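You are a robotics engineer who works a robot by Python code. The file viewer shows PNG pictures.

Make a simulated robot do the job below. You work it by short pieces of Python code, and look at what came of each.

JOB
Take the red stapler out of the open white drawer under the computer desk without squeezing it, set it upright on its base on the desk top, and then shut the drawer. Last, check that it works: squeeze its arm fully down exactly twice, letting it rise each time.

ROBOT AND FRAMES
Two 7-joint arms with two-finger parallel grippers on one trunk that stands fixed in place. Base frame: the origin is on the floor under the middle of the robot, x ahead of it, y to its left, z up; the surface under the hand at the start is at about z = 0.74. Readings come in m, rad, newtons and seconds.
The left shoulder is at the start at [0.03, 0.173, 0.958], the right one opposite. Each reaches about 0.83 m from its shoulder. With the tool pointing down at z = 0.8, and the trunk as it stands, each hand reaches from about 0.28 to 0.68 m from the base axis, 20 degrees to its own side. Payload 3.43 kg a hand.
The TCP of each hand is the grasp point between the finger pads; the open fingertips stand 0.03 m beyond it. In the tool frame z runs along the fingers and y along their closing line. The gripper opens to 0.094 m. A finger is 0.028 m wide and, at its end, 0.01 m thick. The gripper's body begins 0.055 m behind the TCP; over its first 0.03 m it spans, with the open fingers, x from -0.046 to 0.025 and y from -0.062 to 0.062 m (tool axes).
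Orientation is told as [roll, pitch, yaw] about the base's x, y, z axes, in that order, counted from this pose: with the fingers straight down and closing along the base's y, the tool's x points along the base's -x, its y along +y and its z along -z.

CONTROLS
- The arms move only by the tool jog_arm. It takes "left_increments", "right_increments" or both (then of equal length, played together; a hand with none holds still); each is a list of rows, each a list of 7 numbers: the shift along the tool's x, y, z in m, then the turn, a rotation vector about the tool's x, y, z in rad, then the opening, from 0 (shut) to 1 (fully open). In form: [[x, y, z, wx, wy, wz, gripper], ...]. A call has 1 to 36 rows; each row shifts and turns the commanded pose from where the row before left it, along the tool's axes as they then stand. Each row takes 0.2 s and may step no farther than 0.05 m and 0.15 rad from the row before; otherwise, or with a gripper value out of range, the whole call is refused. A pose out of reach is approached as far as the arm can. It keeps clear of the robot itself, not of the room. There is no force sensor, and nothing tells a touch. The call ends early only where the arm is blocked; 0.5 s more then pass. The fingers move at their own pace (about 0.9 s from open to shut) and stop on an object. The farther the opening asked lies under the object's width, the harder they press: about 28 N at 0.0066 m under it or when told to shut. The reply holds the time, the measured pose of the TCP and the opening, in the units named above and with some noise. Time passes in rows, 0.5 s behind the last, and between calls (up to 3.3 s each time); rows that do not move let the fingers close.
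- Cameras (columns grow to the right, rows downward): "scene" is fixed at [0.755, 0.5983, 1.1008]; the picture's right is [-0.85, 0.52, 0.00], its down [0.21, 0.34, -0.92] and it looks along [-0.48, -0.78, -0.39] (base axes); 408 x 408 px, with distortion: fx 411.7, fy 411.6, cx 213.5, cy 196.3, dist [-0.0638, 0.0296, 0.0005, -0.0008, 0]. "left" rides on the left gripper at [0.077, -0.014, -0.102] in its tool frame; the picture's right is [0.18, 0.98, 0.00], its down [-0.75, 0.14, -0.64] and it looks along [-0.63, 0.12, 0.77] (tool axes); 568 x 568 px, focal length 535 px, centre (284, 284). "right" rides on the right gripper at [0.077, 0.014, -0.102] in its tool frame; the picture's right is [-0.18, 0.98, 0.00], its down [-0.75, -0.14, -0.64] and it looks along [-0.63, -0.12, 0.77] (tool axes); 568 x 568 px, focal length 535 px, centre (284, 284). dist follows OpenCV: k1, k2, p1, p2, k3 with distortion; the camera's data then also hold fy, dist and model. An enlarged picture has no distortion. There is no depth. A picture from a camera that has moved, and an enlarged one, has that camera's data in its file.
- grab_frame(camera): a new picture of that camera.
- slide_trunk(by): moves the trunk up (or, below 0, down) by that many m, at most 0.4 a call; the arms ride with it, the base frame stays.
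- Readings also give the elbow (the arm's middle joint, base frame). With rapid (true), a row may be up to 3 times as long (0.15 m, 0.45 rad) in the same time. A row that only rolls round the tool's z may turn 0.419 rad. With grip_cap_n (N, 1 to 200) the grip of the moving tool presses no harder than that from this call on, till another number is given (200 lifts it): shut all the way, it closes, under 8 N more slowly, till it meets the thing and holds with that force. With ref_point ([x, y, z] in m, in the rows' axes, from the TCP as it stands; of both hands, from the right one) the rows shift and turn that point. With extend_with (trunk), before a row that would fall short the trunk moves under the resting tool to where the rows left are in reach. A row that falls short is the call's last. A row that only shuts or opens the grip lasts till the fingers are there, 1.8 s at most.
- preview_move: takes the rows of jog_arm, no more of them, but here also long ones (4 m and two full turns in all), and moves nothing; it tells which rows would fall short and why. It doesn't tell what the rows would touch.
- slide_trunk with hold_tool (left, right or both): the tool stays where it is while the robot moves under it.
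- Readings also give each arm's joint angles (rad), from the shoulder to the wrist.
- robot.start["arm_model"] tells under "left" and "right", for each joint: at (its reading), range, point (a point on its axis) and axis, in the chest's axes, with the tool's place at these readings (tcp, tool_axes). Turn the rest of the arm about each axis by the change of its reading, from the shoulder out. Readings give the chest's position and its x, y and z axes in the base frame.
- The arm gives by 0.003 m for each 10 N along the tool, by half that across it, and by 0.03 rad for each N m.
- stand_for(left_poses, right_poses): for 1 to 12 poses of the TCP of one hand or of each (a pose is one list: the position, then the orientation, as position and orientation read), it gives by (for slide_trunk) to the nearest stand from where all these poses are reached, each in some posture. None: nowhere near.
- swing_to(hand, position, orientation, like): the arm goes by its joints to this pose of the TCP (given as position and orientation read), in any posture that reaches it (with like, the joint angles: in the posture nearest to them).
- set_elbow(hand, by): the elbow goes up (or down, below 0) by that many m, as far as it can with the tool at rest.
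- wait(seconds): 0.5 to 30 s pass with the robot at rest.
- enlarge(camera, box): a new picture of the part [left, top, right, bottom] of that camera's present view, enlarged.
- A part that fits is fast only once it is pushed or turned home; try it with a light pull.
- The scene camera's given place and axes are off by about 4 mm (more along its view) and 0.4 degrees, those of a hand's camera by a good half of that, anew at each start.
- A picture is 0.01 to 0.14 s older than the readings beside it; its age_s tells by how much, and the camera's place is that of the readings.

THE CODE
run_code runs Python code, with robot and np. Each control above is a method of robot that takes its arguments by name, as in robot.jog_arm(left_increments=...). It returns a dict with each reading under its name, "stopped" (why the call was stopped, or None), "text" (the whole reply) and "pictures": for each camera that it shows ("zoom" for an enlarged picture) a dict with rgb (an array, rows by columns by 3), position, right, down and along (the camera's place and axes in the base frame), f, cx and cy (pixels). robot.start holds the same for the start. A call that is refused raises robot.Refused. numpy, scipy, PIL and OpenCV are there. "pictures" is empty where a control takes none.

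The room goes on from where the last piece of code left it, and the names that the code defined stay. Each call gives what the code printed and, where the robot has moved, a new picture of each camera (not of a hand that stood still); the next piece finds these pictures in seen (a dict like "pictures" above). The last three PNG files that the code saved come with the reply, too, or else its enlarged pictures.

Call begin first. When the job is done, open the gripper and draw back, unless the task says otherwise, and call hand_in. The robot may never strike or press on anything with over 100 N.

Request:
begin()

```text
The code runs in /workdir/runs/start0.
time: 0.0
left_position: [0.4201, 0.0966, 0.9856]
left_orientation: [-0.001, 0.002, 0.0]
left_opening: 0.0938
left_joint angles: [-0.384, 0.321, -0.016, 1.721, -0.339, 1.248, 0.501]
left_elbow: [0.1559, 0.2278, 1.25]
right_position: [0.3511, -0.2914, 0.982]
right_orientation: [0.001, 0.0, 0.0]
right_opening: 0.0941
right_joint angles: [0.138, -0.016, 0.038, 1.93, -0.372, 1.215, 0.028]
right_elbow: [0.06, -0.2858, 1.2597]
trunk travel left (down, up): [-0.075, 0.335]
chest position: [0.0002, -0.0007, 0.9588]
chest axes: [[1.0, -0.0002, 0.0], [0.0002, 1.0, 0.0], [0.0, 0.0, 1.0]]
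at 0 s; pictures: scene, right, left
```

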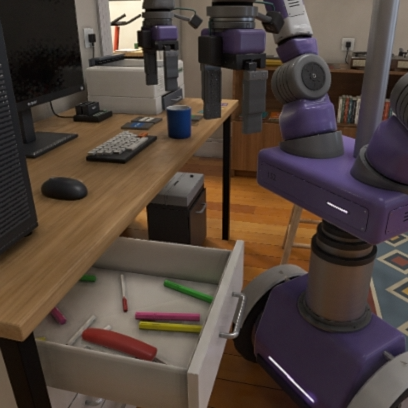

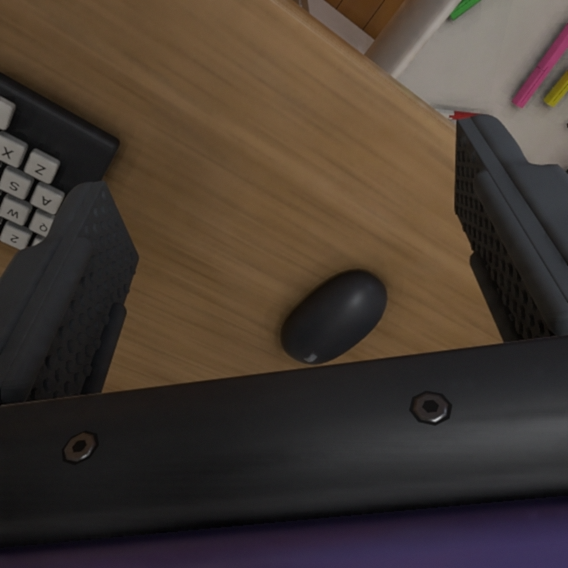

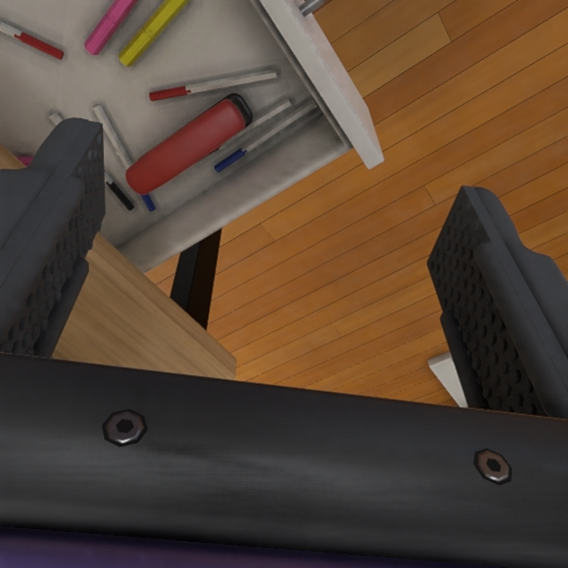

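```python
import json
s=robot.start
for k,v in s.items():
    if k=='pictures':
        for c,p in v.items():
            print(c,{kk:(vv if kk!='rgb' else vv.shape) for kk,vv in p.items()})
    else: print(k,v)
r=robot.enlarge(camera='scene',box=[0,220,270,408])
r=robot.enlarge(camera='left',box=[100,50,340,290])
```

```text
stopped None
text time: 0.0
left_position: [0.4201, 0.0966, 0.9856]
left_orientation: [-0.001, 0.002, 0.0]
left_opening: 0.0938
left_joint angles: [-0.384, 0.321, -0.016, 1.721, -0.339, 1.248, 0.501]
left_elbow: [0.1559, 0.2278, 1.25]
right_position: [0.3511, -0.2914, 0.982]
right_orientation: [0.001, 0.0, 0.0]
right_opening: 0.0941
right_joint angles: [0.138, -0.016, 0.038, 1.93, -0.372, 1.215, 0.028]
right_elbow: [0.06, -0.2858, 1.2597]
trunk travel left (down, up): [-0.075, 0.335]
chest position: [0.0002, -0.0007, 0.9588]
chest axes: [[1.0, -0.0002, 0.0], [0.0002, 1.0, 0.0], [0.0, 0.0, 1.0]]
time 0.0
left_position [0.4201, 0.0966, 0.9856]
left_orientation [-0.001, 0.002, 0.0]
left_opening 0.0938
left_joint angles [-0.384, 0.321, -0.016, 1.721, -0.339, 1.248, 0.501]
left_elbow [0.1559, 0.2278, 1.25]
right_position [0.3511, -0.2914, 0.982]
right_orientation [0.001, 0.0, 0.0]
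right_opening 0.0941
right_joint angles [0.138, -0.016, 0.038, 1.93, -0.372, 1.215, 0.028]
right_elbow [0.06, -0.2858, 1.2597]
trunk travel left (down, up) [-0.075, 0.335]
chest position [0.0002, -0.0007, 0.9588]
chest axes [[1.0, -0.0002, 0.0], [0.0002, 1.0, 0.0], [0.0, 0.0, 1.0]]
scene {'position': array([0.755 , 0.5983, 1.1008]), 'right': array([-0.8517,  0.524 ,  0.    ]), 'down': array([ 0.2065,  0.3356, -0.9191]), 'along': array([-0.4816, -0.7828, -0.394 ]), 'f': 411.7, 'cx': 213.5, 'cy': 196.3, 'fy': 411.6, 'dist': array([-0.0638,  0.0296,  0.0005, -0.0008,  0.    ]), 'model': 'radial', 'age_s': 0.013, 'rgb': (408, 408, 3)}
right {'position': array([ 0.2758, -0.2768,  1.0847]), 'right': array([ 1.844e-01,  9.828e-01, -9.000e-04]), 'down': array([ 0.7527, -0.1406,  0.6431]), 'along': array([ 0.632 , -0.1193, -0.7657]), 'f': 535.4, 'cx': 284.0, 'cy': 284.0, 'age_s': 0.021, 'rgb': (568, 568, 3)}
left {'position': array([0.342 , 0.0828, 1.0857]), 'right': array([-1.844e-01,  9.829e-01, -1.000e-04]), 'down': array([0.7534, 0.1414, 0.6422]), 'along': array([ 0.6313,  0.1183, -0.7665]), 'f': 535.4, 'cx': 284.0, 'cy': 284.0, 'age_s': 0.029, 'rgb': (568, 568, 3)}
arm_model {'left': {'at': [-0.38327, 0.32114, -0.01553, 1.72107, -0.33894, 1.24791, 0.50039], 'range': [[-2.25147, 2.25147], [-1.46608, 2.05949], [-2.56563, 2.56563], [0.03491, 2.56563], [-2.86234, 2.86234], [-2.00713, 2.00713], [-3.00197, 3.00197]], 'point': [[0.03, 0.1192, -0.1485], [0.03, 0.1734, 0.0], [0.0583, 0.1942, 0.0901], [0.1558, 0.2274, 0.2941], [0.25, 0.1893, 0.2956], [0.4184, 0.0972, 0.2314], [0.4184, 0.0972, 0.1614]], 'axis': [[0.0, 0.3429, 0.9394], [0.3739, 0.8712, -0.318], [-0.2927, -0.2145, -0.9318], [0.3602, 0.878, -0.3153], [-0.832, 0.4552, 0.3173], [0.48, 0.8773, 0.0001], [-0.0001, 0.0, 1.0]],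 'slides': [False, False, False, False, False, False, False], 'tcp': [0.4184, 0.0972, 0.0264], 'tool_axes': [[-1.0, 0.0002, -0.0001], [0.0002, 1.0, 0.0], [0.0001, 0.0, -1.0]]}, 'right': {'at': [0.13823, -0.01641, 0.03805, 1.92999, -0.37176, 1.2151, 0.02862], 'range': [[-2.25147, 2.25147], [-1.46608, 2.05949], [-2.56563, 2.56563], [0.03491, 2.56563], [-2.86234, 2.86234], [-2.00713, 2.00713], [-3.00197, 3.00197]], 'point': [[0.03, -0.1192, -0.1485], [0.03, -0.1734, 0.0], [0.0284, -0.2064, 0.0909], [0.0601, -0.2868, 0.3024], [0.1612, -0.2969, 0.3002], [0.3508, -0.2915, 0.2298], [0.3508, -0.2915, 0.1598]], 'axis': [[0.0, 0.3429, -0.9394], [0.1377, 0.9304, 0.3396], [-0.0162, -0.3407, 0.94], [0.1, 0.9349, 0.3406], [0.9371, 0.0266, -0.3482], [-0.0283, 0.9996, 0.0001], [0.0, 0.0001, -1.0]], 'slides': [False, False, False, False, False, False, False], 'tcp': [0.3508, -0.2915, 0.0248], 'tool_axes': [[-1.0, 0.0002, 0.0], [0.0002, 1.0, 0.0001], [0.0, 0.0001, -1.0]]}}
at 0 s; pictures: 002_zoom.png, 003_zoom.png
```

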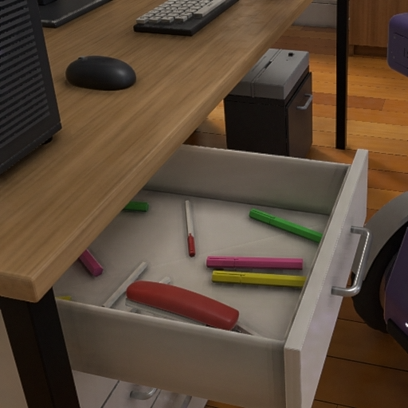

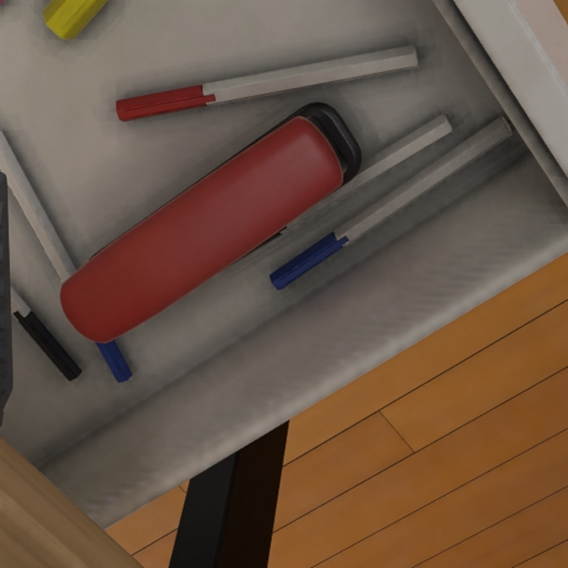

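```python
import cv2, numpy as np
from scipy.spatial.transform import Rotation as Rot
from PIL import Image
np.set_printoptions(precision=4,suppress=True)
P0=robot.start['pictures']
def ray(p,u,v):
    f=p['f']; fy=p.get('fy',f)
    if 'dist' in p and p['dist'] is not None:
        K=np.array([[f,0,p['cx']],[0,fy,p['cy']],[0,0,1.]])
        x,y=cv2.undistortPoints(np.array([[[u,v]]],float),K,np.array(p['dist'],float))[0,0]
    else:
        x=(u-p['cx'])/f;y=(v-p['cy'])/fy
    d=np.array(p['along'])+x*np.array(p['right'])+y*np.array(p['down'])
    return np.array(p['position']),d/np.linalg.norm(d)
def onz(p,u,v,z):
    o,d=ray(p,u,v); return o+d*(z-o[2])/d[2]
def tri(*obs):
    A=np.zeros((3,3));b=np.zeros(3);rs=[]
    for p,u,v in obs:
        o,d=ray(p,u,v);M=np.eye(3)-np.outer(d,d);A+=M;b+=M@o;rs.append((o,M))
    X=np.linalg.solve(A,b)
    return X,[round(float(np.linalg.norm(M@(X-o))),4) for o,M in rs]
def proj(p,X):
    X=np.array(X,float)-np.array(p['position'])
    z=X@np.array(p['along']);x=X@np.array(p['right'])/z;y=X@np.array(p['down'])/z
    if 'dist' in p and p['dist'] is not None:
        k1,k2,p1,p2,k3=p['dist'];r2=x*x+y*y;k=1+k1*r2+k2*r2*r2+k3*r2**3
        x,y=x*k+2*p1*x*y+p2*(r2+2*x*x),y*k+p1*(r2+2*y*y)+2*p2*x*y
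    return np.array([p['f']*x+p['cx'],p.get('fy',p['f'])*y+p['cy']])
S,L,R=P0['scene'],P0['left'],P0['right']
for n,a,b in [('front top corner left',(189,372),(368,168)),('front top corner left out',(198,374),(383,160)),('desk corner',(22,330),(237,362)),('blue..redpen cap end',(126,311),(62,55)),('pink end',(136,315),(90,50)),('yellow end',(139,325),(124,62)),('st front',(85,334),(135,183)),('st rear',(155,353),(238,108))]:
    print(n,*tri((S,*a),(L,*b)))
print('mouse',*tri((S,64,185),(R,334,313)))
print('kb corner',*tri((S,124,161),(R,119,143)))
for c in 'scene','left','right':
    Image.fromarray(P0[c]['rgb']).resize((1136,1136),Image.BICUBIC).save(f'{c}0.png')
```

```text
front top corner left [0.5568 0.204  0.6378] [0.0027, 0.0027]
front top corner left out [0.5472 0.2147 0.6379] [0.002, 0.002]
desk corner [0.7479 0.1097 0.7278] [0.0024, 0.0024]
blue..redpen cap end [ 0.5454 -0.1018  0.5325] [0.0017, 0.0017]
pink end [ 0.5338 -0.073   0.537 ] [0.0017, 0.0017]
yellow end [ 0.5399 -0.0408  0.5365] [0.0012, 0.0012]
st front [ 0.6497 -0.0205  0.579 ] [0.0009, 0.0009]
st rear [0.5544 0.0761 0.5657] [0.0001, 0.0001]
mouse [ 0.5903 -0.2951  0.7608] [0.0068, 0.0068]
kb corner [ 0.4104 -0.4137  0.7554] [0.0019, 0.0019]
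at 0 s; pictures: scene0.png, left0.png, right0.png
```

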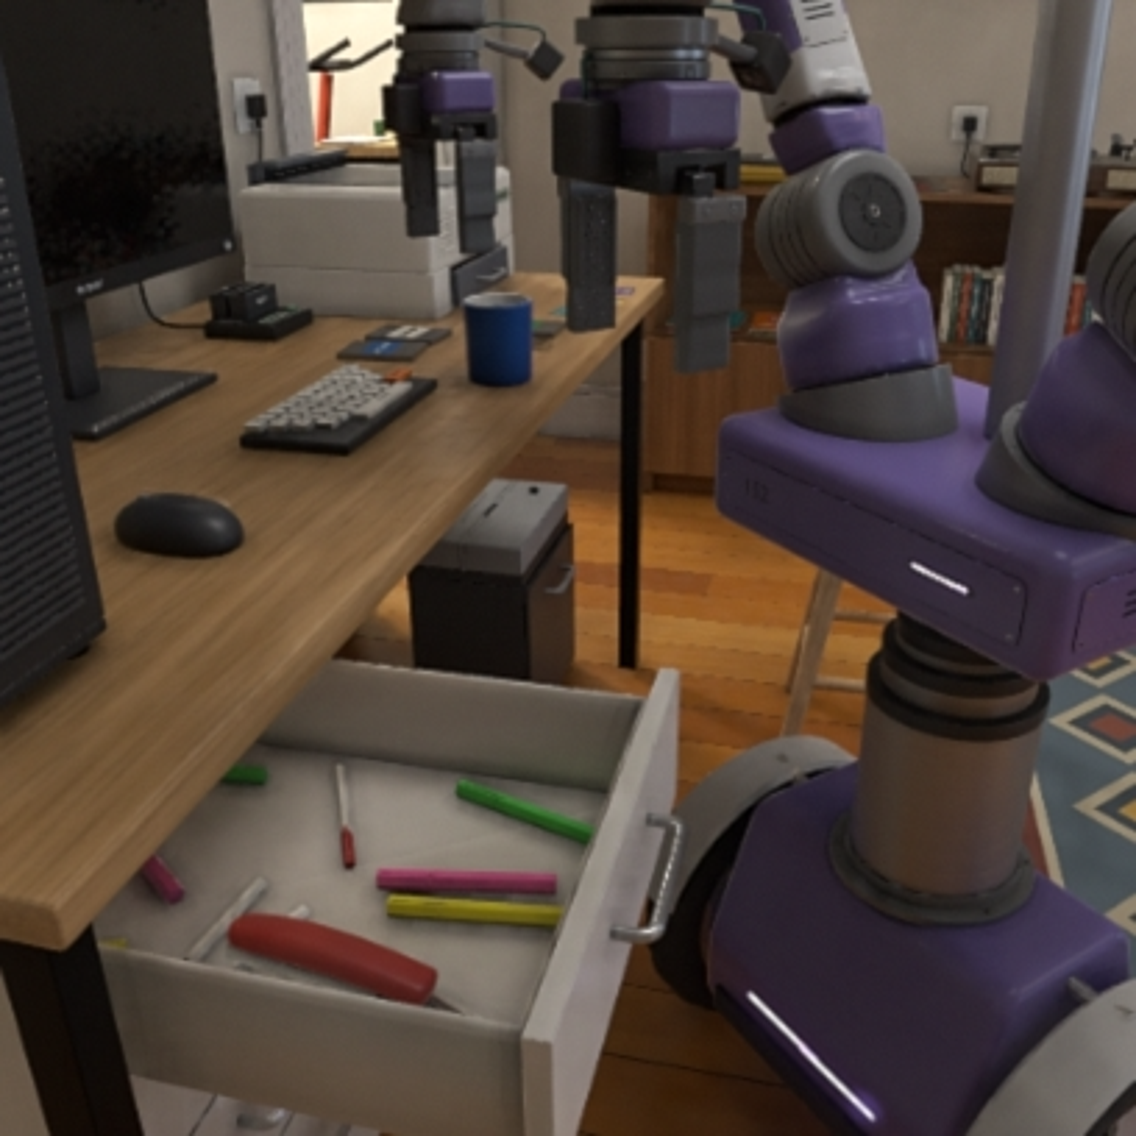

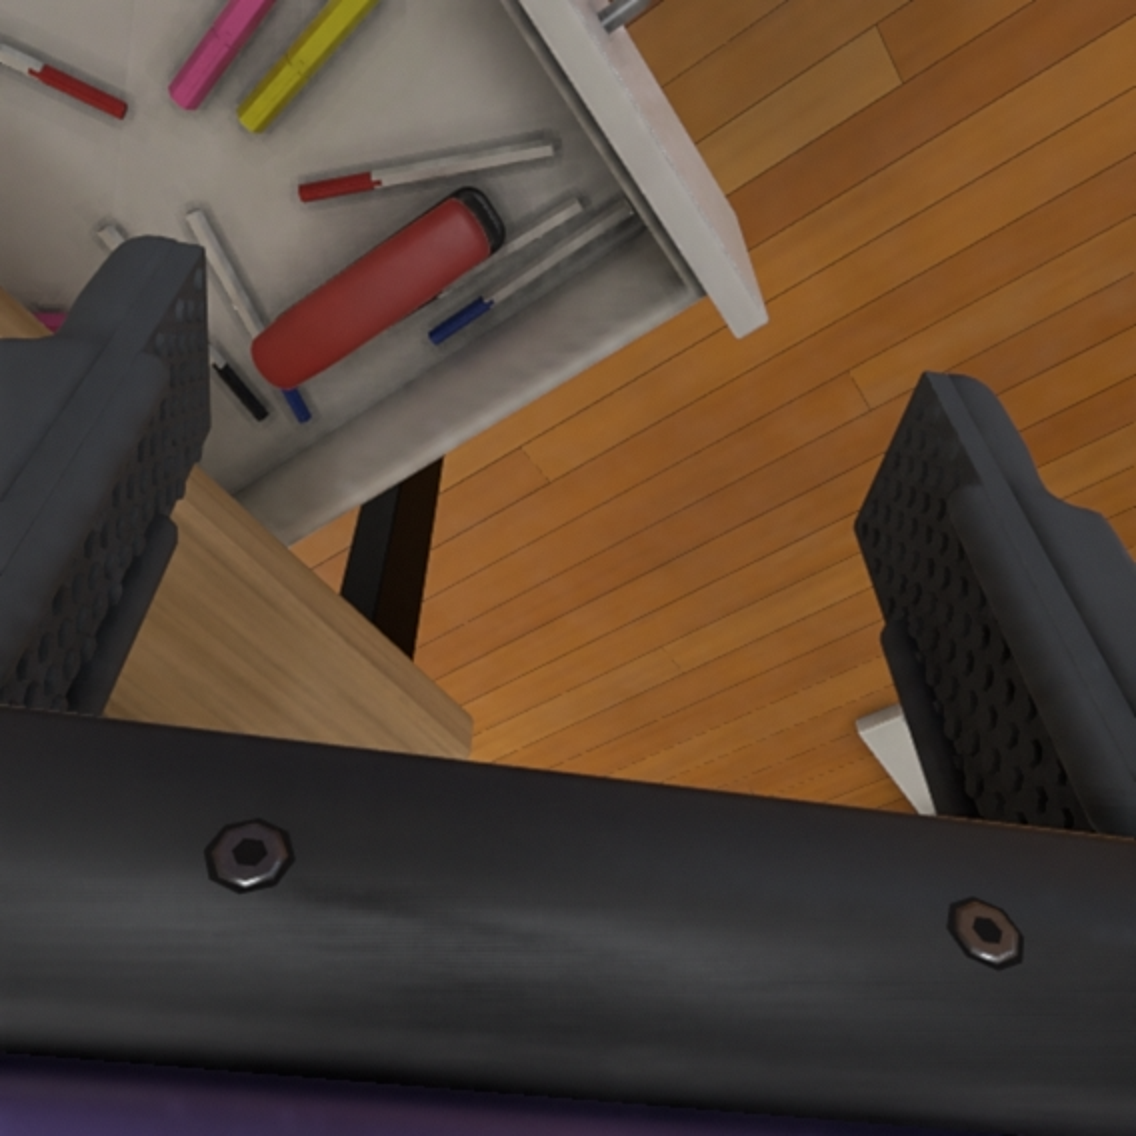

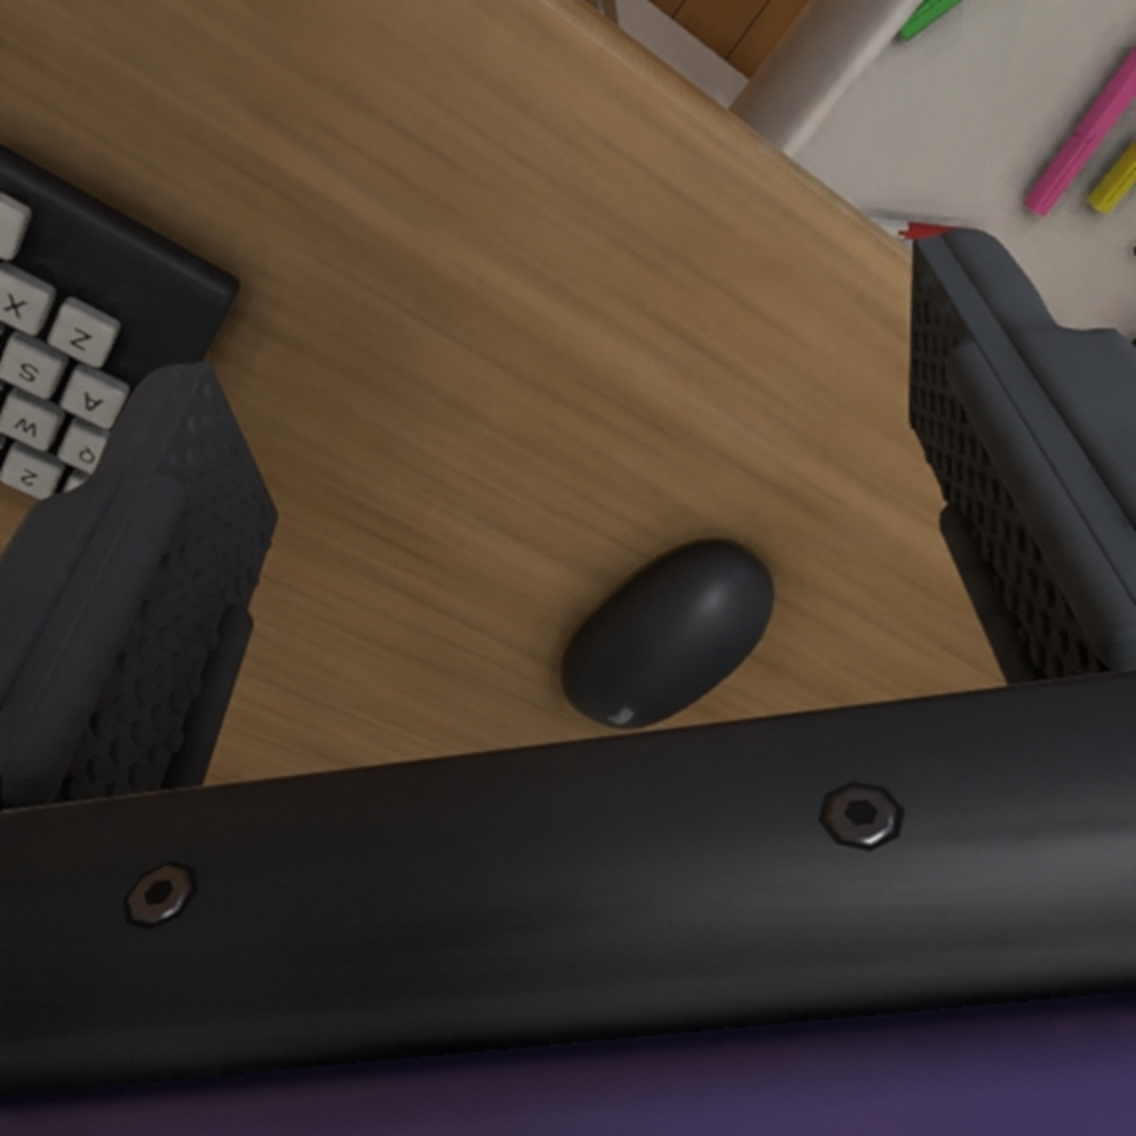

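```python
for u,v in [(272,0),(365,58),(456,122)]: print('desk edge R',onz(R,u,v,0.74))
for u,v in [(97,237),(235,362),(0,148)]: print('desk edge L',onz(L,u,v,0.74))
for u,v in [(22,327),(150,190),(238,101)]: print('desk edge S',onz(S,u,v,0.74))
print('side wall top')
for u,v in [(352,148),(145,272)]: print(onz(L,u,v,0.625))
print('front', [onz(L,u,v,0.638) for u,v in [(368,168),(383,160),(258,0),(291,0)]])
print('front S',[onz(S,u/2.784,v/2.784,0.638) for u,v in [(523,1040),(552,1044),(660,670),(680,671)]])
print('side S',[onz(S,u/2.784,v/2.784,0.625) for u,v in [(523,1033),(100,947),(640,698),(335,660)]])
print('pc',[onz(S,u/2.784,v/2.784,0.745) for u,v in [(103,630),(0,715)]])
print('mouse',onz(S,64,195,0.745),onz(R,334,315,0.76))
print('kb',[onz(S,u/2.784,v/2.784,0.74) for u,v in [(242,447),(348,454),(437,388)]])
print('mon',[onz(S,u/2.784,v/2.784,0.74) for u,v in [(90,440),(217,380)]])
print('mug',onz(S,500/2.784,378/2.784,0.74))
print('handle',tri((S,615/2.784,934/2.784),(L,302,12)))
```

```text
desk edge R [ 0.347  -0.2976  0.74  ]
desk edge R [ 0.3895 -0.2473  0.74  ]
desk edge R [ 0.4421 -0.191   0.74  ]
desk edge L [ 0.6065 -0.0169  0.74  ]
desk edge L [0.7314 0.1079 0.74  ]
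desk edge L [ 0.542  -0.0805  0.74  ]
desk edge S [0.7486 0.1165 0.74  ]
desk edge S [ 0.4195 -0.2269  0.74  ]
desk edge S [-0.4065 -1.0613  0.74  ]
side wall top
[0.5484 0.1855 0.625 ]
[0.7327 0.0002 0.625 ]
front [array([0.5591, 0.2024, 0.638 ]), array([0.5488, 0.2135, 0.638 ]), array([0.4393, 0.081 , 0.638 ]), array([0.4347, 0.1055, 0.638 ])]
front S [array([0.5579, 0.208 , 0.638 ]), array([0.5464, 0.2181, 0.638 ]), array([ 0.2781, -0.0742,  0.638 ]), array([ 0.2651, -0.0642,  0.638 ])]
side S [array([0.55  , 0.1928, 0.625 ]), array([0.7318, 0.0083, 0.625 ]), array([ 0.3045, -0.0638,  0.625 ]), array([ 0.4925, -0.2531,  0.625 ])]
pc [array([ 0.6798, -0.161 ,  0.745 ]), array([ 0.7534, -0.0774,  0.745 ])]
mouse [ 0.5996 -0.2894  0.745 ] [ 0.5846 -0.2927  0.76  ]
kb [array([ 0.4832, -0.5222,  0.74  ]), array([ 0.3997, -0.4438,  0.74  ]), array([ 0.223 , -0.6218,  0.74  ])]
mon [array([ 0.6118, -0.6308,  0.74  ]), array([ 0.4359, -0.8006,  0.74  ])]
mug [ 0.1386 -0.6232  0.74  ]
handle (array([0.4493, 0.1207, 0.591 ]), [0.0031, 0.0031])
at 0 s; pictures: none, as the robot has not moved
```

```python
R0=np.diag([-1.,1,-1])
th=np.radians(45.5)
A=np.array([np.cos(th),np.sin(th),0]);B=np.array([np.sin(th),-np.cos(th),0]);Z=np.array([0,0,1.])
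def W(a,b,z): return a*A+b*B+z*Z
def D(X): X=np.array(X);return np.array([X@A,X@B,X[2]])
YAW=th-np.pi/2
def RM(o): return Rot.from_euler('xyz',o).as_matrix()@R0
def ORI(Rm): return Rot.from_matrix(Rm@R0.T).as_euler('xyz')
state={'r':robot.start}
grip={'left':1.0,'right':1.0}
def pose(h):
    r=state['r'];return np.array(r[h+'_position']),RM(r[h+'_orientation'])
def rows_to(p,Rm,p1,R1,g,step=0.03,astep=0.1,n=None):
    rv=Rot.from_matrix(Rm.T@R1).as_rotvec();d=np.array(p1)-p
    if n is None: n=max(1,int(np.ceil(max(np.linalg.norm(d)/step,np.linalg.norm(rv)/astep))))
    rows=[];Rc=Rm.copy()
    for i in range(n):
        rows.append([*map(float,Rc.T@d/n),*map(float,rv/n),float(g)])
        Rc=Rc@Rot.from_rotvec(rv/n).as_matrix()
    return rows
def show(r,h):
    print('t',r['time'],h,'pos',r[h+'_position'],'desk',D(r[h+'_position']),'ori',r[h+'_orientation'],'open',r[h+'_opening'],'elbow',r[h+'_elbow'],'stop',r['stopped'])
def jog(h,rows,**kw):
    r=robot.jog_arm(**{h+'_increments':rows},**kw);state['r']=r;grip[h]=rows[-1][6];show(r,h);return r
def plan(h,wps,g=None,step=0.03,astep=0.1):
    p,Rm=pose(h);rows=[]
    if g is None:g=grip[h]
    for p1,R1 in wps:
        if R1 is None:R1=Rm
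        rows+=rows_to(p,Rm,p1,R1,g,step,astep);p,Rm=np.array(p1),R1
    return rows
def go(h,p1,R1=None,g=None,step=0.03,astep=0.1,**kw):
    return jog(h,plan(h,[(p1,R1)],g,step,astep),**kw)
def prev(h,wps,g=None):
    r=robot.preview_move(**{h+'_increments':plan(h,wps,g,0.05,0.15)});print(r['text'])
def RD(tilt=0,yaw=0,roll=0):
    # tilt>0: fingers point into the desk (+B)
    return RM([np.radians(roll),-np.radians(tilt),YAW+np.radians(yaw)])
print(RD(10)[:,2]@B)
prev('left',[(W(0.44,0.32,0.85),RD()),(W(0.44,0.38,0.7),RD(8)),(W(0.44,0.39,0.57),RD(8))])
r=go('left',W(0.44,0.30,0.86),RD())
print(r['text'])
```

```text
0.17364817766693033
every row is in reach
t 2.1 left pos [0.521, 0.1044, 0.8576] desk [0.4396 0.2984 0.8576] ori [0.002, -0.002, -0.778] open 0.0938 elbow [0.2661, 0.2111, 1.177] stop None
time: 2.1
left_position: [0.521, 0.1044, 0.8576]
left_orientation: [0.002, -0.002, -0.778]
left_opening: 0.0938
left_joint angles: [-0.15, 0.719, 0.079, 1.478, -0.452, 1.068, -0.319]
left_elbow: [0.2661, 0.2111, 1.177]
right_position: [0.3511, -0.2915, 0.982]
right_orientation: [0.001, 0.0, 0.0]
right_opening: 0.0941
right_joint angles: [0.138, -0.017, 0.038, 1.93, -0.372, 1.215, 0.028]
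right_elbow: [0.06, -0.2858, 1.2597]
left joints allow a turn about the tool's z of: [2.967, -4.363]
trunk travel left (down, up): [-0.075, 0.335]
chest position: [0.0001, -0.0007, 0.9588]
chest axes: [[1.0, 0.0, 0.0001], [0.0, 1.0, 0.0], [-0.0001, 0.0, 1.0]]
at 2 s; pictures: scene, left
```

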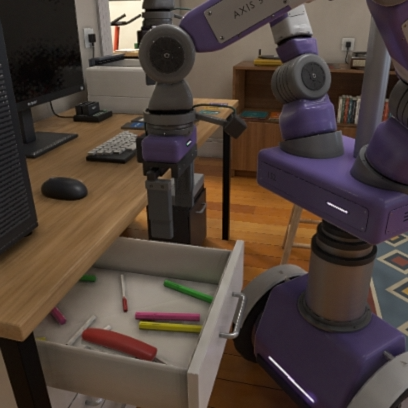

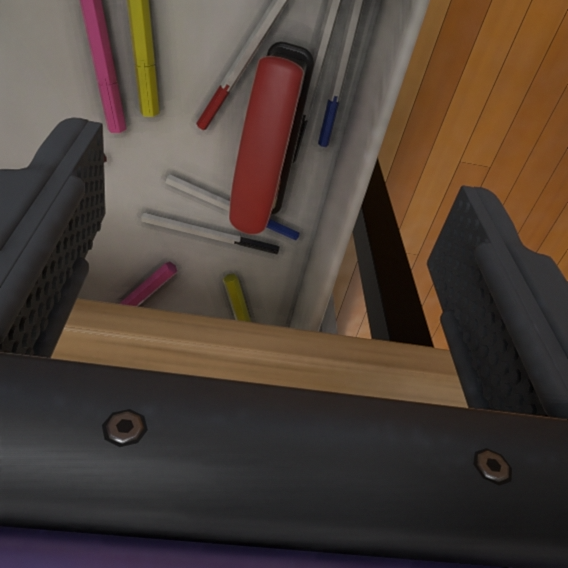

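```python
def keep(p): return {k:(v.copy() if hasattr(v,'copy') else v) for k,v in p.items()}
L1=keep(seen['left']);S1=keep(seen['scene'])
Z1=keep(robot.enlarge(camera='left',box=[160,20,390,250])['pictures']['zoom'])
ZS1=keep(robot.enlarge(camera='scene',box=[65,285,185,405])['pictures']['zoom'])
ZH=keep(robot.enlarge(camera='scene',box=[80,40,290,250])['pictures']['zoom'])
```

```text
at 2 s; pictures: 007_zoom.png, 008_zoom.png, 009_zoom.png
```

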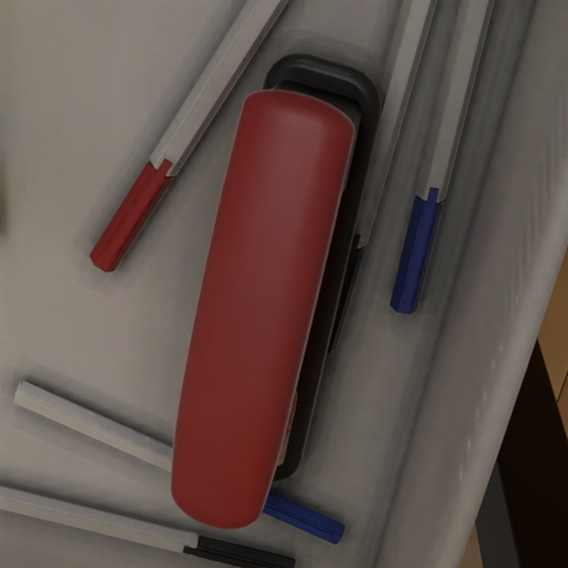

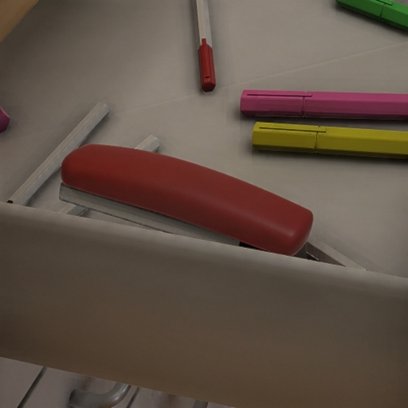

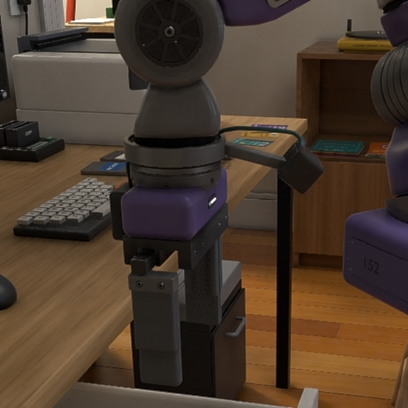

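```python
wps=[(W(0.29,0.34,0.80),RD(0,70)),(W(0.28,0.345,0.69),RD(0,70))]
prev('left',wps)
r=jog('left',plan('left',wps))
L2=keep(r['pictures']['left'])
```

```text
every row is in reach
t 6.0 left pos [0.442, -0.0403, 0.6925] desk [0.2811 0.3435 0.6925] ori [0.002, 0.003, 0.447] open 0.0938 elbow [0.2888, 0.0678, 1.1284] stop None
Traceback (most recent call last):
  File "code6", line 5, in <module>
    L2=keep(r['pictures']['left'])
            ~~~~~~~~~~~~~^^^^^^^^
KeyError: 'left'
at 6 s; pictures: scene, left
```

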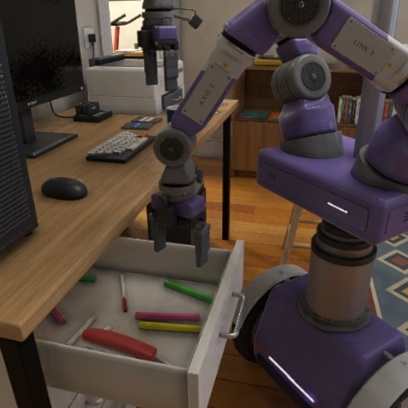

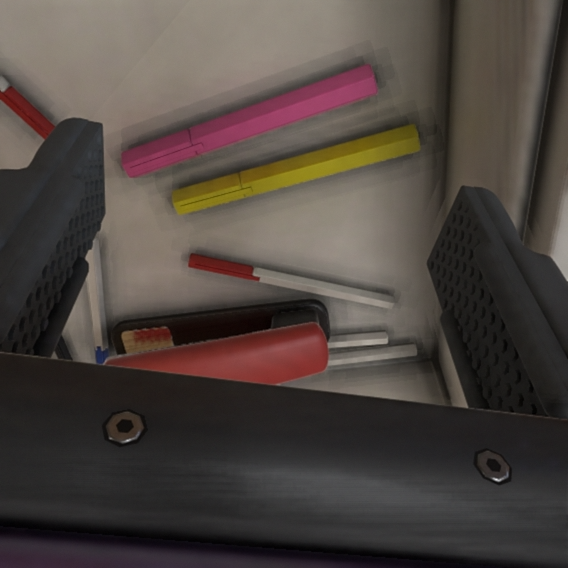

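```python
def grab(c): return keep(robot.grab_frame(camera=c)['pictures'][c])
def zoom(c,box): return keep(robot.enlarge(camera=c,box=[int(x) for x in box])['pictures']['zoom'])
L2=keep(seen['left'])
r=go('left',W(0.31,0.35,0.69),RD(15,75))
L3=grab('left')
print(proj(L3,W(0.44,0.33,0.53)),proj(L3,W(0.44,0.49,0.59)))
c=proj(L3,W(0.44,0.41,0.555))
Z3=zoom('left',[c[0]-150,c[1]-150,c[0]+150,c[1]+150])
```

```text
t 7.2 left pos [0.466, -0.0264, 0.6893] desk [0.3078 0.3509 0.6893] ori [-0.002, -0.261, 0.532] open 0.0938 elbow [0.2552, 0.0132, 1.1296] stop None
[347.2789 184.4371] [ 65.4633 266.2506]
at 7 s; pictures: scene, left, 015_zoom.png
```

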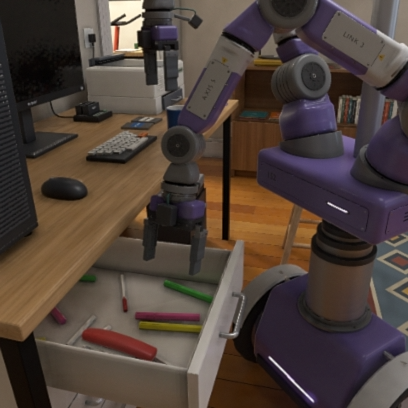

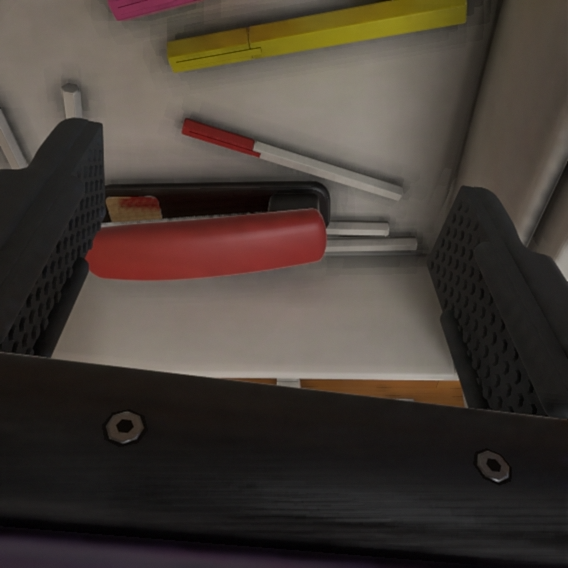

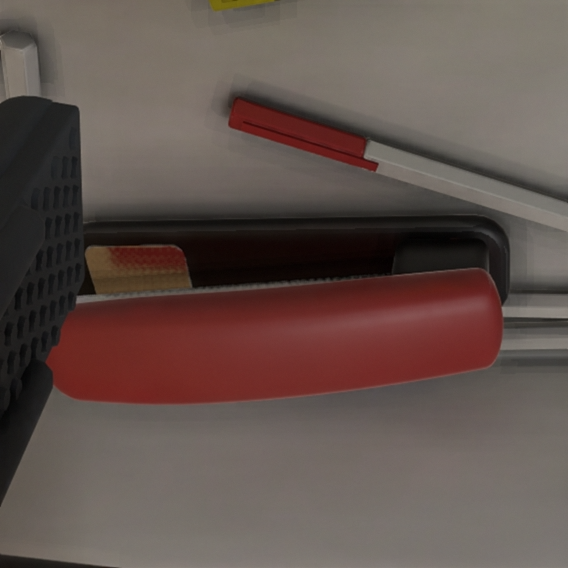

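```python
def T(*o):
    X,e=tri(*o);return D(X),e
print('cap end',T((L1,201,126),(L3,184,127),(L2,190,261),(L,150,96)))
print('junction',T((L1,224,88),(L3,257,149),(L2,256,273),(L,187,90)))
print('yellow end',T((L1,150,114),(L3,170,56),(L2,174,202)))
print('pen end',T((L3,401,194),(L2,392,302),(L,277,74)))
print('pen2 end',T((L3,389,229),(L2,387,338),(L,291,102)))
zf=0.527
print('base left edge',[D(onz(Z3,u,v,0.533)) for u,v in [(90,222),(470,215),(508,250)]])
print('base right edge',[D(onz(Z1,u,v,0.533)) for u,v in [(379,100),(302,460),(300,55),(266,80),(280,480)]])
print('black pen',[D(onz(Z1,u,v,0.531)) for u,v in [(432,0),(366,245),(337,352)]])
print('wall top', [D(onz(L1,u,v,0.625)) for u,v in [(432,0),(378,160),(322,330)]],[D(onz(L3,u,v,0.625)) for u,v in [(230,378),(450,380)]])
print('desk edge',[D(onz(L1,u,v,0.735)) for u,v in [(78,298),(446,350)]])
# visual hull of the red arm
def redmask(p):
    im=p['rgb'].astype(float);m=((im[...,0]>1.55*im[...,1])&(im[...,0]>1.5*im[...,2])&(im[...,0]>45)&(im[...,1]<1.35*im[...,2]+4)).astype(np.uint8)
    m=cv2.morphologyEx(m,cv2.MORPH_OPEN,np.ones((3,3),np.uint8));m=cv2.morphologyEx(m,cv2.MORPH_CLOSE,np.ones((5,5),np.uint8))
    n,l,st,c=cv2.connectedComponentsWithStats(m);k=1+np.argmax(st[1:,4]);m=(l==k).astype(np.uint8)
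    cs,_=cv2.findContours(m,cv2.RETR_EXTERNAL,cv2.CHAIN_APPROX_NONE);cv2.drawContours(m,cs,-1,1,-1)
    return m
def projN(p,X):
    X=X-np.array(p['position']);z=X@np.array(p['along'])
    return p['f']*(X@np.array(p['right']))/z+p['cx'],p.get('fy',p['f'])*(X@np.array(p['down']))/z+p['cy']
aa,bb,zz=np.meshgrid(np.arange(0.40,0.48,0.001),np.arange(0.31,0.51,0.001),np.arange(0.52,0.62,0.001),indexing='ij')
X=aa.reshape(-1,1)*A+bb.reshape(-1,1)*B+zz.reshape(-1,1)*Z
ok=np.ones(len(X),bool)
for p in (Z1,L,L3,ZS1):
    m=redmask(p);u,v=projN(p,X);u=np.clip(np.round(u).astype(int),0,m.shape[1]-1);v=np.clip(np.round(v).astype(int),0,m.shape[0]-1)
    ok&=m[v,u]>0
ok=ok.reshape(aa.shape)
for j in range(0,aa.shape[1],8):
    o=ok[:,j,:]
    if o.any(): print(round(bb[0,j,0],3),'a',aa[:,j,:][o].min().round(3),aa[:,j,:][o].max().round(3),'z',zz[:,j,:][o].min().round(3),zz[:,j,:][o].max().round(3))
```

```text
cap end (array([0.3906, 0.4187, 0.5331]), [0.0013, 0.0005, 0.0007, 0.0012])
junction (array([0.4064, 0.3816, 0.5346]), [0.0004, 0.0012, 0.0009, 0.0013])
yellow end (array([0.3494, 0.4158, 0.533 ]), [0.0008, 0.0006, 0.0012])
pen end (array([0.4472, 0.2981, 0.5311]), [0.0008, 0.0009, 0.0001])
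pen2 end (array([0.4791, 0.3028, 0.5317]), [0.0004, 0.0005, 0.0001])
base left edge [array([0.4319, 0.4759, 0.533 ]), array([0.4331, 0.3526, 0.533 ]), array([0.449 , 0.3409, 0.533 ])]
base right edge [array([0.4719, 0.3486, 0.533 ]), array([0.4723, 0.4815, 0.533 ]), array([0.4453, 0.3401, 0.533 ]), array([0.4363, 0.3492, 0.533 ]), array([0.4657, 0.4918, 0.533 ])]
black pen [array([0.4814, 0.318 , 0.531 ]), array([0.4782, 0.396 , 0.531 ]), array([0.4765, 0.4365, 0.531 ])]
wall top [array([0.5203, 0.2765, 0.625 ]), array([0.5196, 0.3772, 0.625 ]), array([0.5196, 0.5436, 0.625 ])] [array([0.5098, 0.403 , 0.625 ]), array([0.5092, 0.2701, 0.625 ])]
desk edge [array([0.3484, 0.4385, 0.735 ]), array([0.567 , 0.4404, 0.735 ])]
0.35 a 0.43 0.462 z 0.547 0.584
0.358 a 0.429 0.462 z 0.547 0.586
0.366 a 0.429 0.461 z 0.547 0.589
0.374 a 0.428 0.461 z 0.549 0.59
0.382 a 0.427 0.461 z 0.55 0.592
0.39 a 0.427 0.461 z 0.551 0.593
0.398 a 0.426 0.461 z 0.553 0.595
0.406 a 0.426 0.46 z 0.554 0.596
0.414 a 0.425 0.46 z 0.555 0.597
0.422 a 0.425 0.459 z 0.556 0.597
0.43 a 0.425 0.459 z 0.557 0.598
0.438 a 0.424 0.459 z 0.558 0.599
0.446 a 0.424 0.459 z 0.558 0.598
0.454 a 0.424 0.458 z 0.559 0.598
0.462 a 0.425 0.457 z 0.56 0.597
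0.47 a 0.426 0.456 z 0.561 0.594
0.478 a 0.436 0.45 z 0.564 0.587
at 7 s; pictures: none, as the robot has not moved
```

```python
wps=[(W(0.33,0.34,0.72),RD(10,40)),(W(0.46,0.355,0.70),RD(10,0))]
prev('left',wps)
r=jog('left',plan('left',wps))
L4=grab('left')
c=proj(L4,W(0.445,0.41,0.555));print(c)
Z4=zoom('left',[c[0]-140,max(0,c[1]-140),c[0]+140,max(0,c[1]-140)+280])
```

```text
every row is in reach
t 10.5 left pos [0.5762, 0.081, 0.7002] desk [0.4616 0.3542 0.7002] ori [0.004, -0.172, -0.777] open 0.0938 elbow [0.3316, 0.2122, 1.0757] stop None
[234.3181 115.2603]
at 10 s; pictures: scene, left, 020_zoom.png
```

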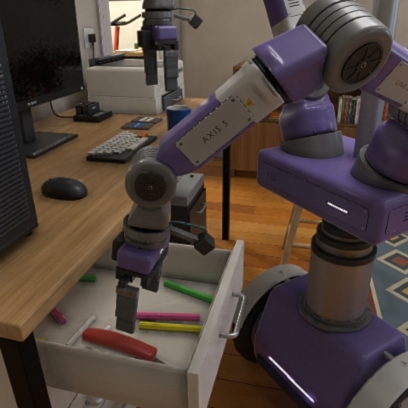

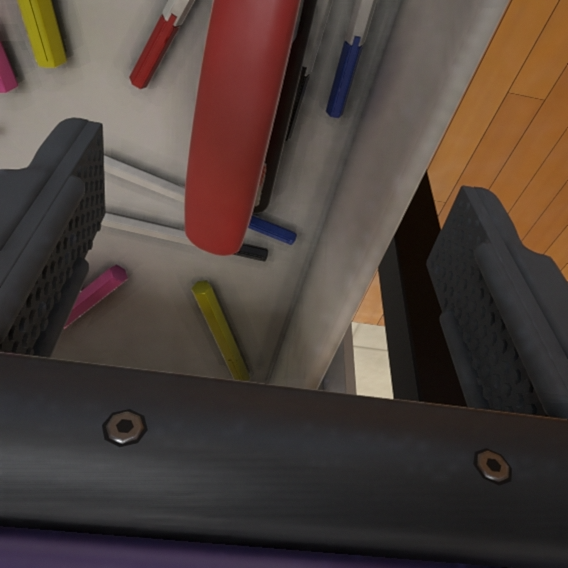

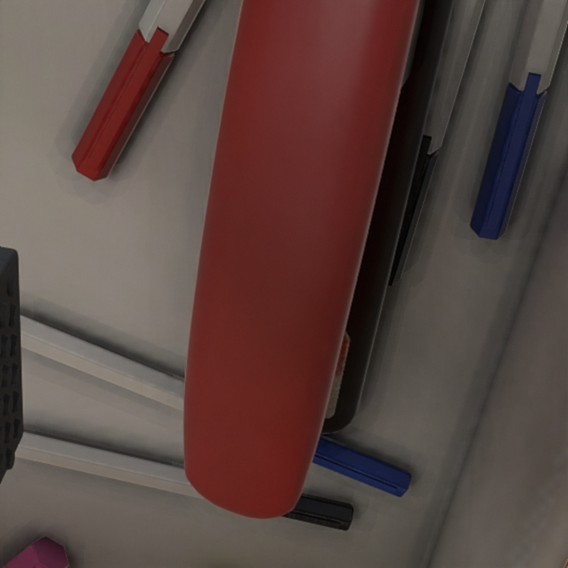

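```python
r=go('left',W(0.465,0.26,0.705),RD(0,0))
L5=grab('left')
c=proj(L5,W(0.445,0.39,0.555));print(c)
Z5=zoom('left',[c[0]-140,max(0,c[1]-140),c[0]+140,max(0,c[1]-140)+280])
```

```text
t 11.8 left pos [0.5133, 0.149, 0.7058] desk [0.4661 0.2617 0.7058] ori [0.0, -0.002, -0.775] open 0.0938 elbow [0.3096, 0.2465, 1.109] stop None
[210.4388 269.9399]
at 12 s; pictures: scene, left, 024_zoom.png
```

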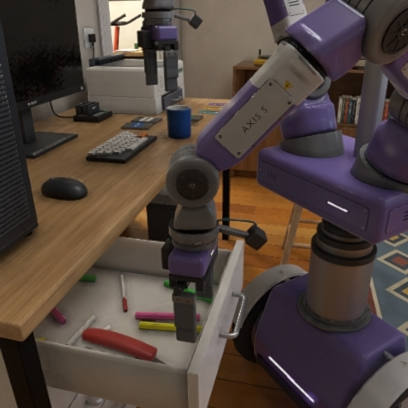

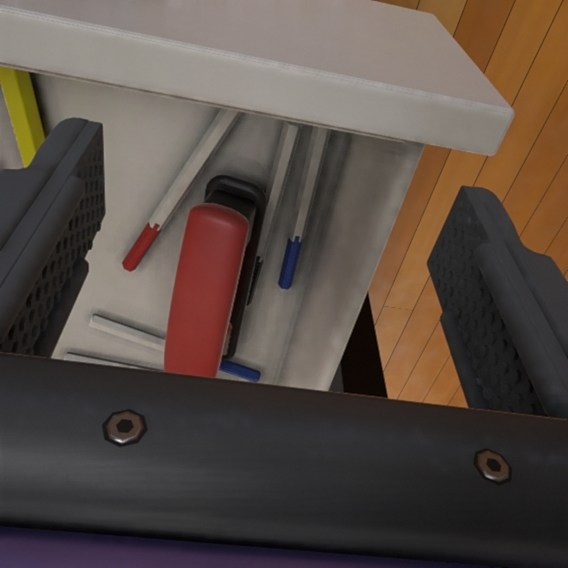

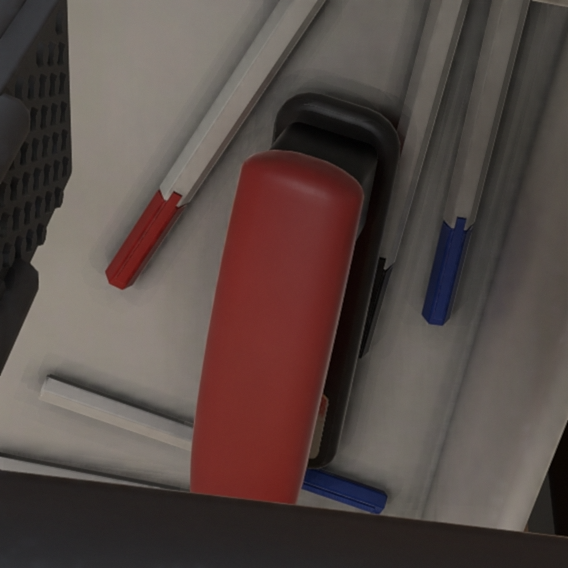

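```python
def onb(p,u,v,b):
    o,d=ray(p,u,v);return D(o+d*(b-o@B)/(d@B))
def ona(p,u,v,a):
    o,d=ray(p,u,v);return D(o+d*(a-o@A)/(d@A))
print('rear edge',[onb(Z5,u,v,0.340) for u,v in [(308,93),(378,112)]])
print('block foot',[onb(Z5,u,v,0.348) for u,v in [(293,122),(368,143)]])
print('block foot L',T((Z5,293,122),(Z1,283,81),(Z3,488,240)))
print('front corner',T((L5,513,113),(L,383,160)),T((L5,492,155),(L,368,168)))
print('wall corner',T((L5,424,144),(L,353,147)))
ok=np.ones(len(X),bool)
for p in (Z1,L,L3,ZS1,L4,L5):
    m=redmask(p);m=cv2.dilate(m,np.ones((3,3),np.uint8));u,v=projN(p,X)
    ins=(v>0)&(v<m.shape[0])
    if p is L5: ins&=v<365
    if p is L3: ins&=u>105
    u=np.clip(np.round(u).astype(int),0,m.shape[1]-1);v=np.clip(np.round(v).astype(int),0,m.shape[0]-1)
    ok&=(m[v,u]>0)|~ins
ok=ok.reshape(aa.shape)
for j in range(0,aa.shape[1],8):
    o=ok[:,j,:]
    if o.any(): print(round(bb[0,j,0],3),'a',aa[:,j,:][o].min().round(3),aa[:,j,:][o].max().round(3),'z',zz[:,j,:][o].min().round(3),zz[:,j,:][o].max().round(3))
# wall top edges: lines along B
def line_B(*obs):
    M=[];y=[]
    for p,u,v in obs:
        o,d=ray(p,u,v);o=D(o);d=D(d);n=np.array([d[2],-d[0]]);n/=np.linalg.norm(n);M.append(n);y.append(n@o[[0,2]])
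    s=np.linalg.lstsq(np.array(M),np.array(y),rcond=None)[0];return s,np.array(M)@s-y
print('wall outer',line_B((L1,378,160),(L4,430,172),(L5,368,290),(L3,300,379),(L,280,203)))
print('base right',line_B((Z1,340,285),(Z4,405,200),(Z5,372,290),(S1,120,359)) )
```

```text
rear edge [array([0.4439, 0.34  , 0.5284]), array([0.4644, 0.34  , 0.5326])]
block foot [array([0.4408, 0.348 , 0.5321]), array([0.4629, 0.348 , 0.537 ])]
block foot L (array([0.4413, 0.347 , 0.5355]), [0.001, 0.0007, 0.0003])
front corner (array([0.5447, 0.2435, 0.6237]), [0.0001, 0.0001]) (array([0.5428, 0.2588, 0.6263]), [0.0003, 0.0003])
wall corner (array([0.5177, 0.2604, 0.6233]), [0.0005, 0.0005])
0.342 a 0.437 0.45 z 0.563 0.575
0.35 a 0.43 0.463 z 0.546 0.585
0.358 a 0.43 0.462 z 0.546 0.587
0.366 a 0.43 0.462 z 0.546 0.59
0.374 a 0.429 0.462 z 0.548 0.591
0.382 a 0.428 0.461 z 0.549 0.593
0.39 a 0.428 0.461 z 0.55 0.594
0.398 a 0.427 0.46 z 0.552 0.595
0.406 a 0.427 0.46 z 0.553 0.597
0.414 a 0.426 0.46 z 0.554 0.597
0.422 a 0.426 0.459 z 0.555 0.598
0.43 a 0.425 0.459 z 0.556 0.599
0.438 a 0.425 0.459 z 0.557 0.599
0.446 a 0.425 0.459 z 0.558 0.599
0.454 a 0.425 0.458 z 0.558 0.598
0.462 a 0.426 0.458 z 0.56 0.598
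0.47 a 0.425 0.457 z 0.558 0.594
0.478 a 0.426 0.451 z 0.55 0.586
0.486 a 0.428 0.44 z 0.552 0.576
wall outer (array([0.5226, 0.6203]), array([-0.0016, -0.0002, -0.0033, -0.0011,  0.0058]))
base right (array([0.4698, 0.5651]), array([-0.001 ,  0.0009,  0.0001, -0.    ]))
at 12 s; pictures: none, as the robot has not moved
```

```python
def RS(tilt=0,yaw=0,roll=0):
    return (Rot.from_euler('z',YAW+np.radians(yaw))*Rot.from_euler('x',np.radians(roll))*Rot.from_euler('y',-np.radians(tilt))).as_matrix()@R0
def line_A(*obs):
    M=[];y=[]
    for p,u,v in obs:
        o,d=ray(p,u,v);o=D(o);d=D(d);n=np.array([d[2],-d[1]]);n/=np.linalg.norm(n);M.append(n);y.append(n@o[[1,2]])
    s=np.linalg.lstsq(np.array(M),np.array(y),rcond=None)[0];return s,np.array(M)@s-y
print('desk lower edge',line_A((L1,260,323),(L,160,291),(S,100,257)))
lean=np.radians(12);U=-np.sin(lean)*A+np.cos(lean)*Z
G=W(0.4535,0.398,0.530)+0.050*U;RG=RS(12,0,12)
print(D(G))
prev('left',[(G+0.07*U-0.01*B,RG),(G,RG),(G+0.05*U,RG),(W(0.42,0.32,0.66),RS(12)),(W(0.40,0.32,0.86),RS(12)),(W(0.09,0.54,0.86),RS(12)),(W(0.09,0.54,0.79),RS(12))])
r=go('left',G+0.075*U-0.012*B,RG,g=0.6)
L6=grab('left')
ZS=zoom('scene',[30,200,230,400])
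```

```text
desk lower edge (array([0.4727, 0.6982]), array([ 0.0012,  0.0008, -0.002 ]))
[0.4431 0.398  0.5789]
left hand would fall short: row 21 (row 21: the arm would meet the other arm; short by 0.044 m and 0.0 rad; the last pose is in reach with the trunk moved by 0.1 m; with extend_with the robot looks for a place from which the rows are in reach)
t 13.2 left pos [0.5737, 0.0336, 0.6521] desk [0.4261 0.3856 0.6521] ori [0.212, -0.204, -0.823] open 0.0559 elbow [0.3373, 0.1332, 1.0631] stop None
at 13 s; pictures: scene, left, 029_zoom.png
```

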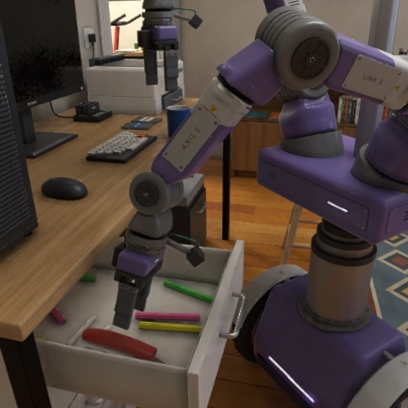

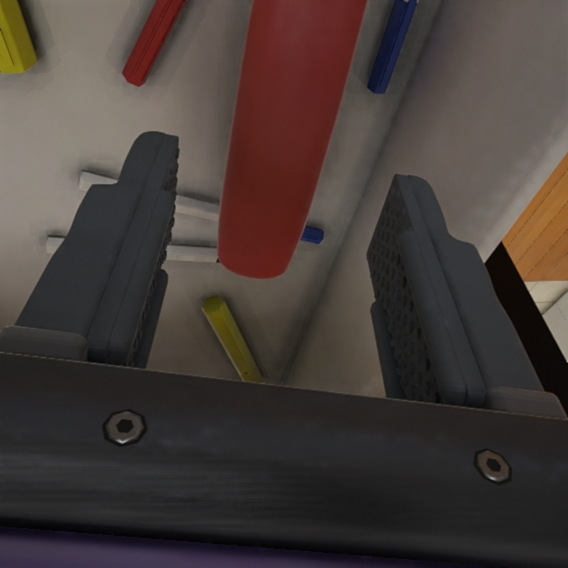

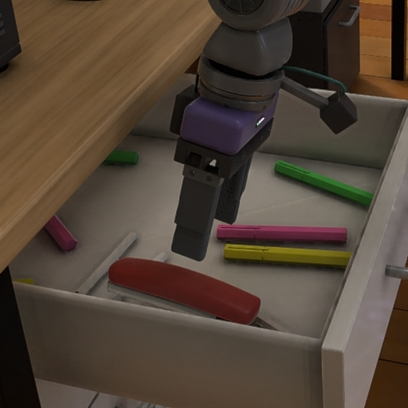

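```python
def onplane(p,u,v,P,n):
    o,d=ray(p,u,v);return o+d*((P-o)@n)/(d@n)
m=redmask(L6);LAT=np.cross(U,B);LAT*=np.sign(LAT@A)
for v in (10,60,120,180,230):
    us=np.where(m[v])[0]
    l,rr=[onplane(L6,u,v,G-0.003*U,U) for u in (us.min(),us.max())]
    print(v,round((l@B+rr@B)/2,3),((l-G)@LAT).round(4),((rr-G)@LAT).round(4))
r=go('left',G+0.03*U-0.004*B,RG,step=0.015)
```

```text
10 0.363 -0.0167 0.0156
60 0.378 -0.0174 0.0162
120 0.401 -0.0176 0.0167
180 0.428 -0.0182 0.0167
230 0.457 -0.0181 0.0167
t 14.3 left pos [0.5872, 0.0369, 0.6054] desk [0.4379 0.393  0.6054] ori [0.213, -0.203, -0.825] open 0.0559 elbow [0.3446, 0.1323, 1.0242] stop None
at 14 s; pictures: scene, left
```

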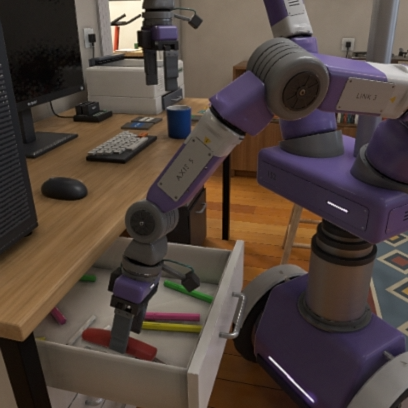

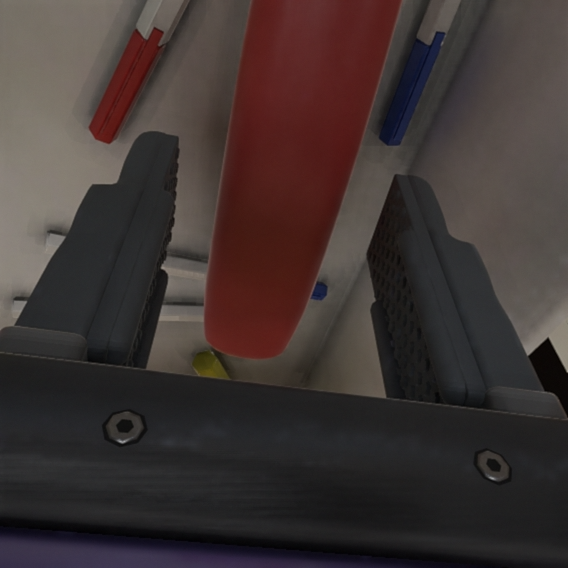

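```python
r=go('left',G-0.0005*LAT-0.001*U,RG,step=0.008)
ZSa=zoom('scene',[60,270,190,400])
r=jog('left',[[0,0,0,0,0,0,0.0]]*2,grip_cap_n=22)
ZSb=zoom('scene',[60,270,190,400])
```

```text
t 15.5 left pos [0.5935, 0.0345, 0.5798] desk [0.4406 0.3991 0.5798] ori [0.214, -0.21, -0.812] open 0.0559 elbow [0.3495, 0.1286, 0.9947] stop None
t 16.8 left pos [0.5952, 0.0359, 0.582] desk [0.4428 0.3994 0.582 ] ori [0.216, -0.211, -0.816] open 0.0356 elbow [0.3495, 0.1286, 0.9947] stop None
at 17 s; pictures: scene, left, 034_zoom.png, 036_zoom.png
```

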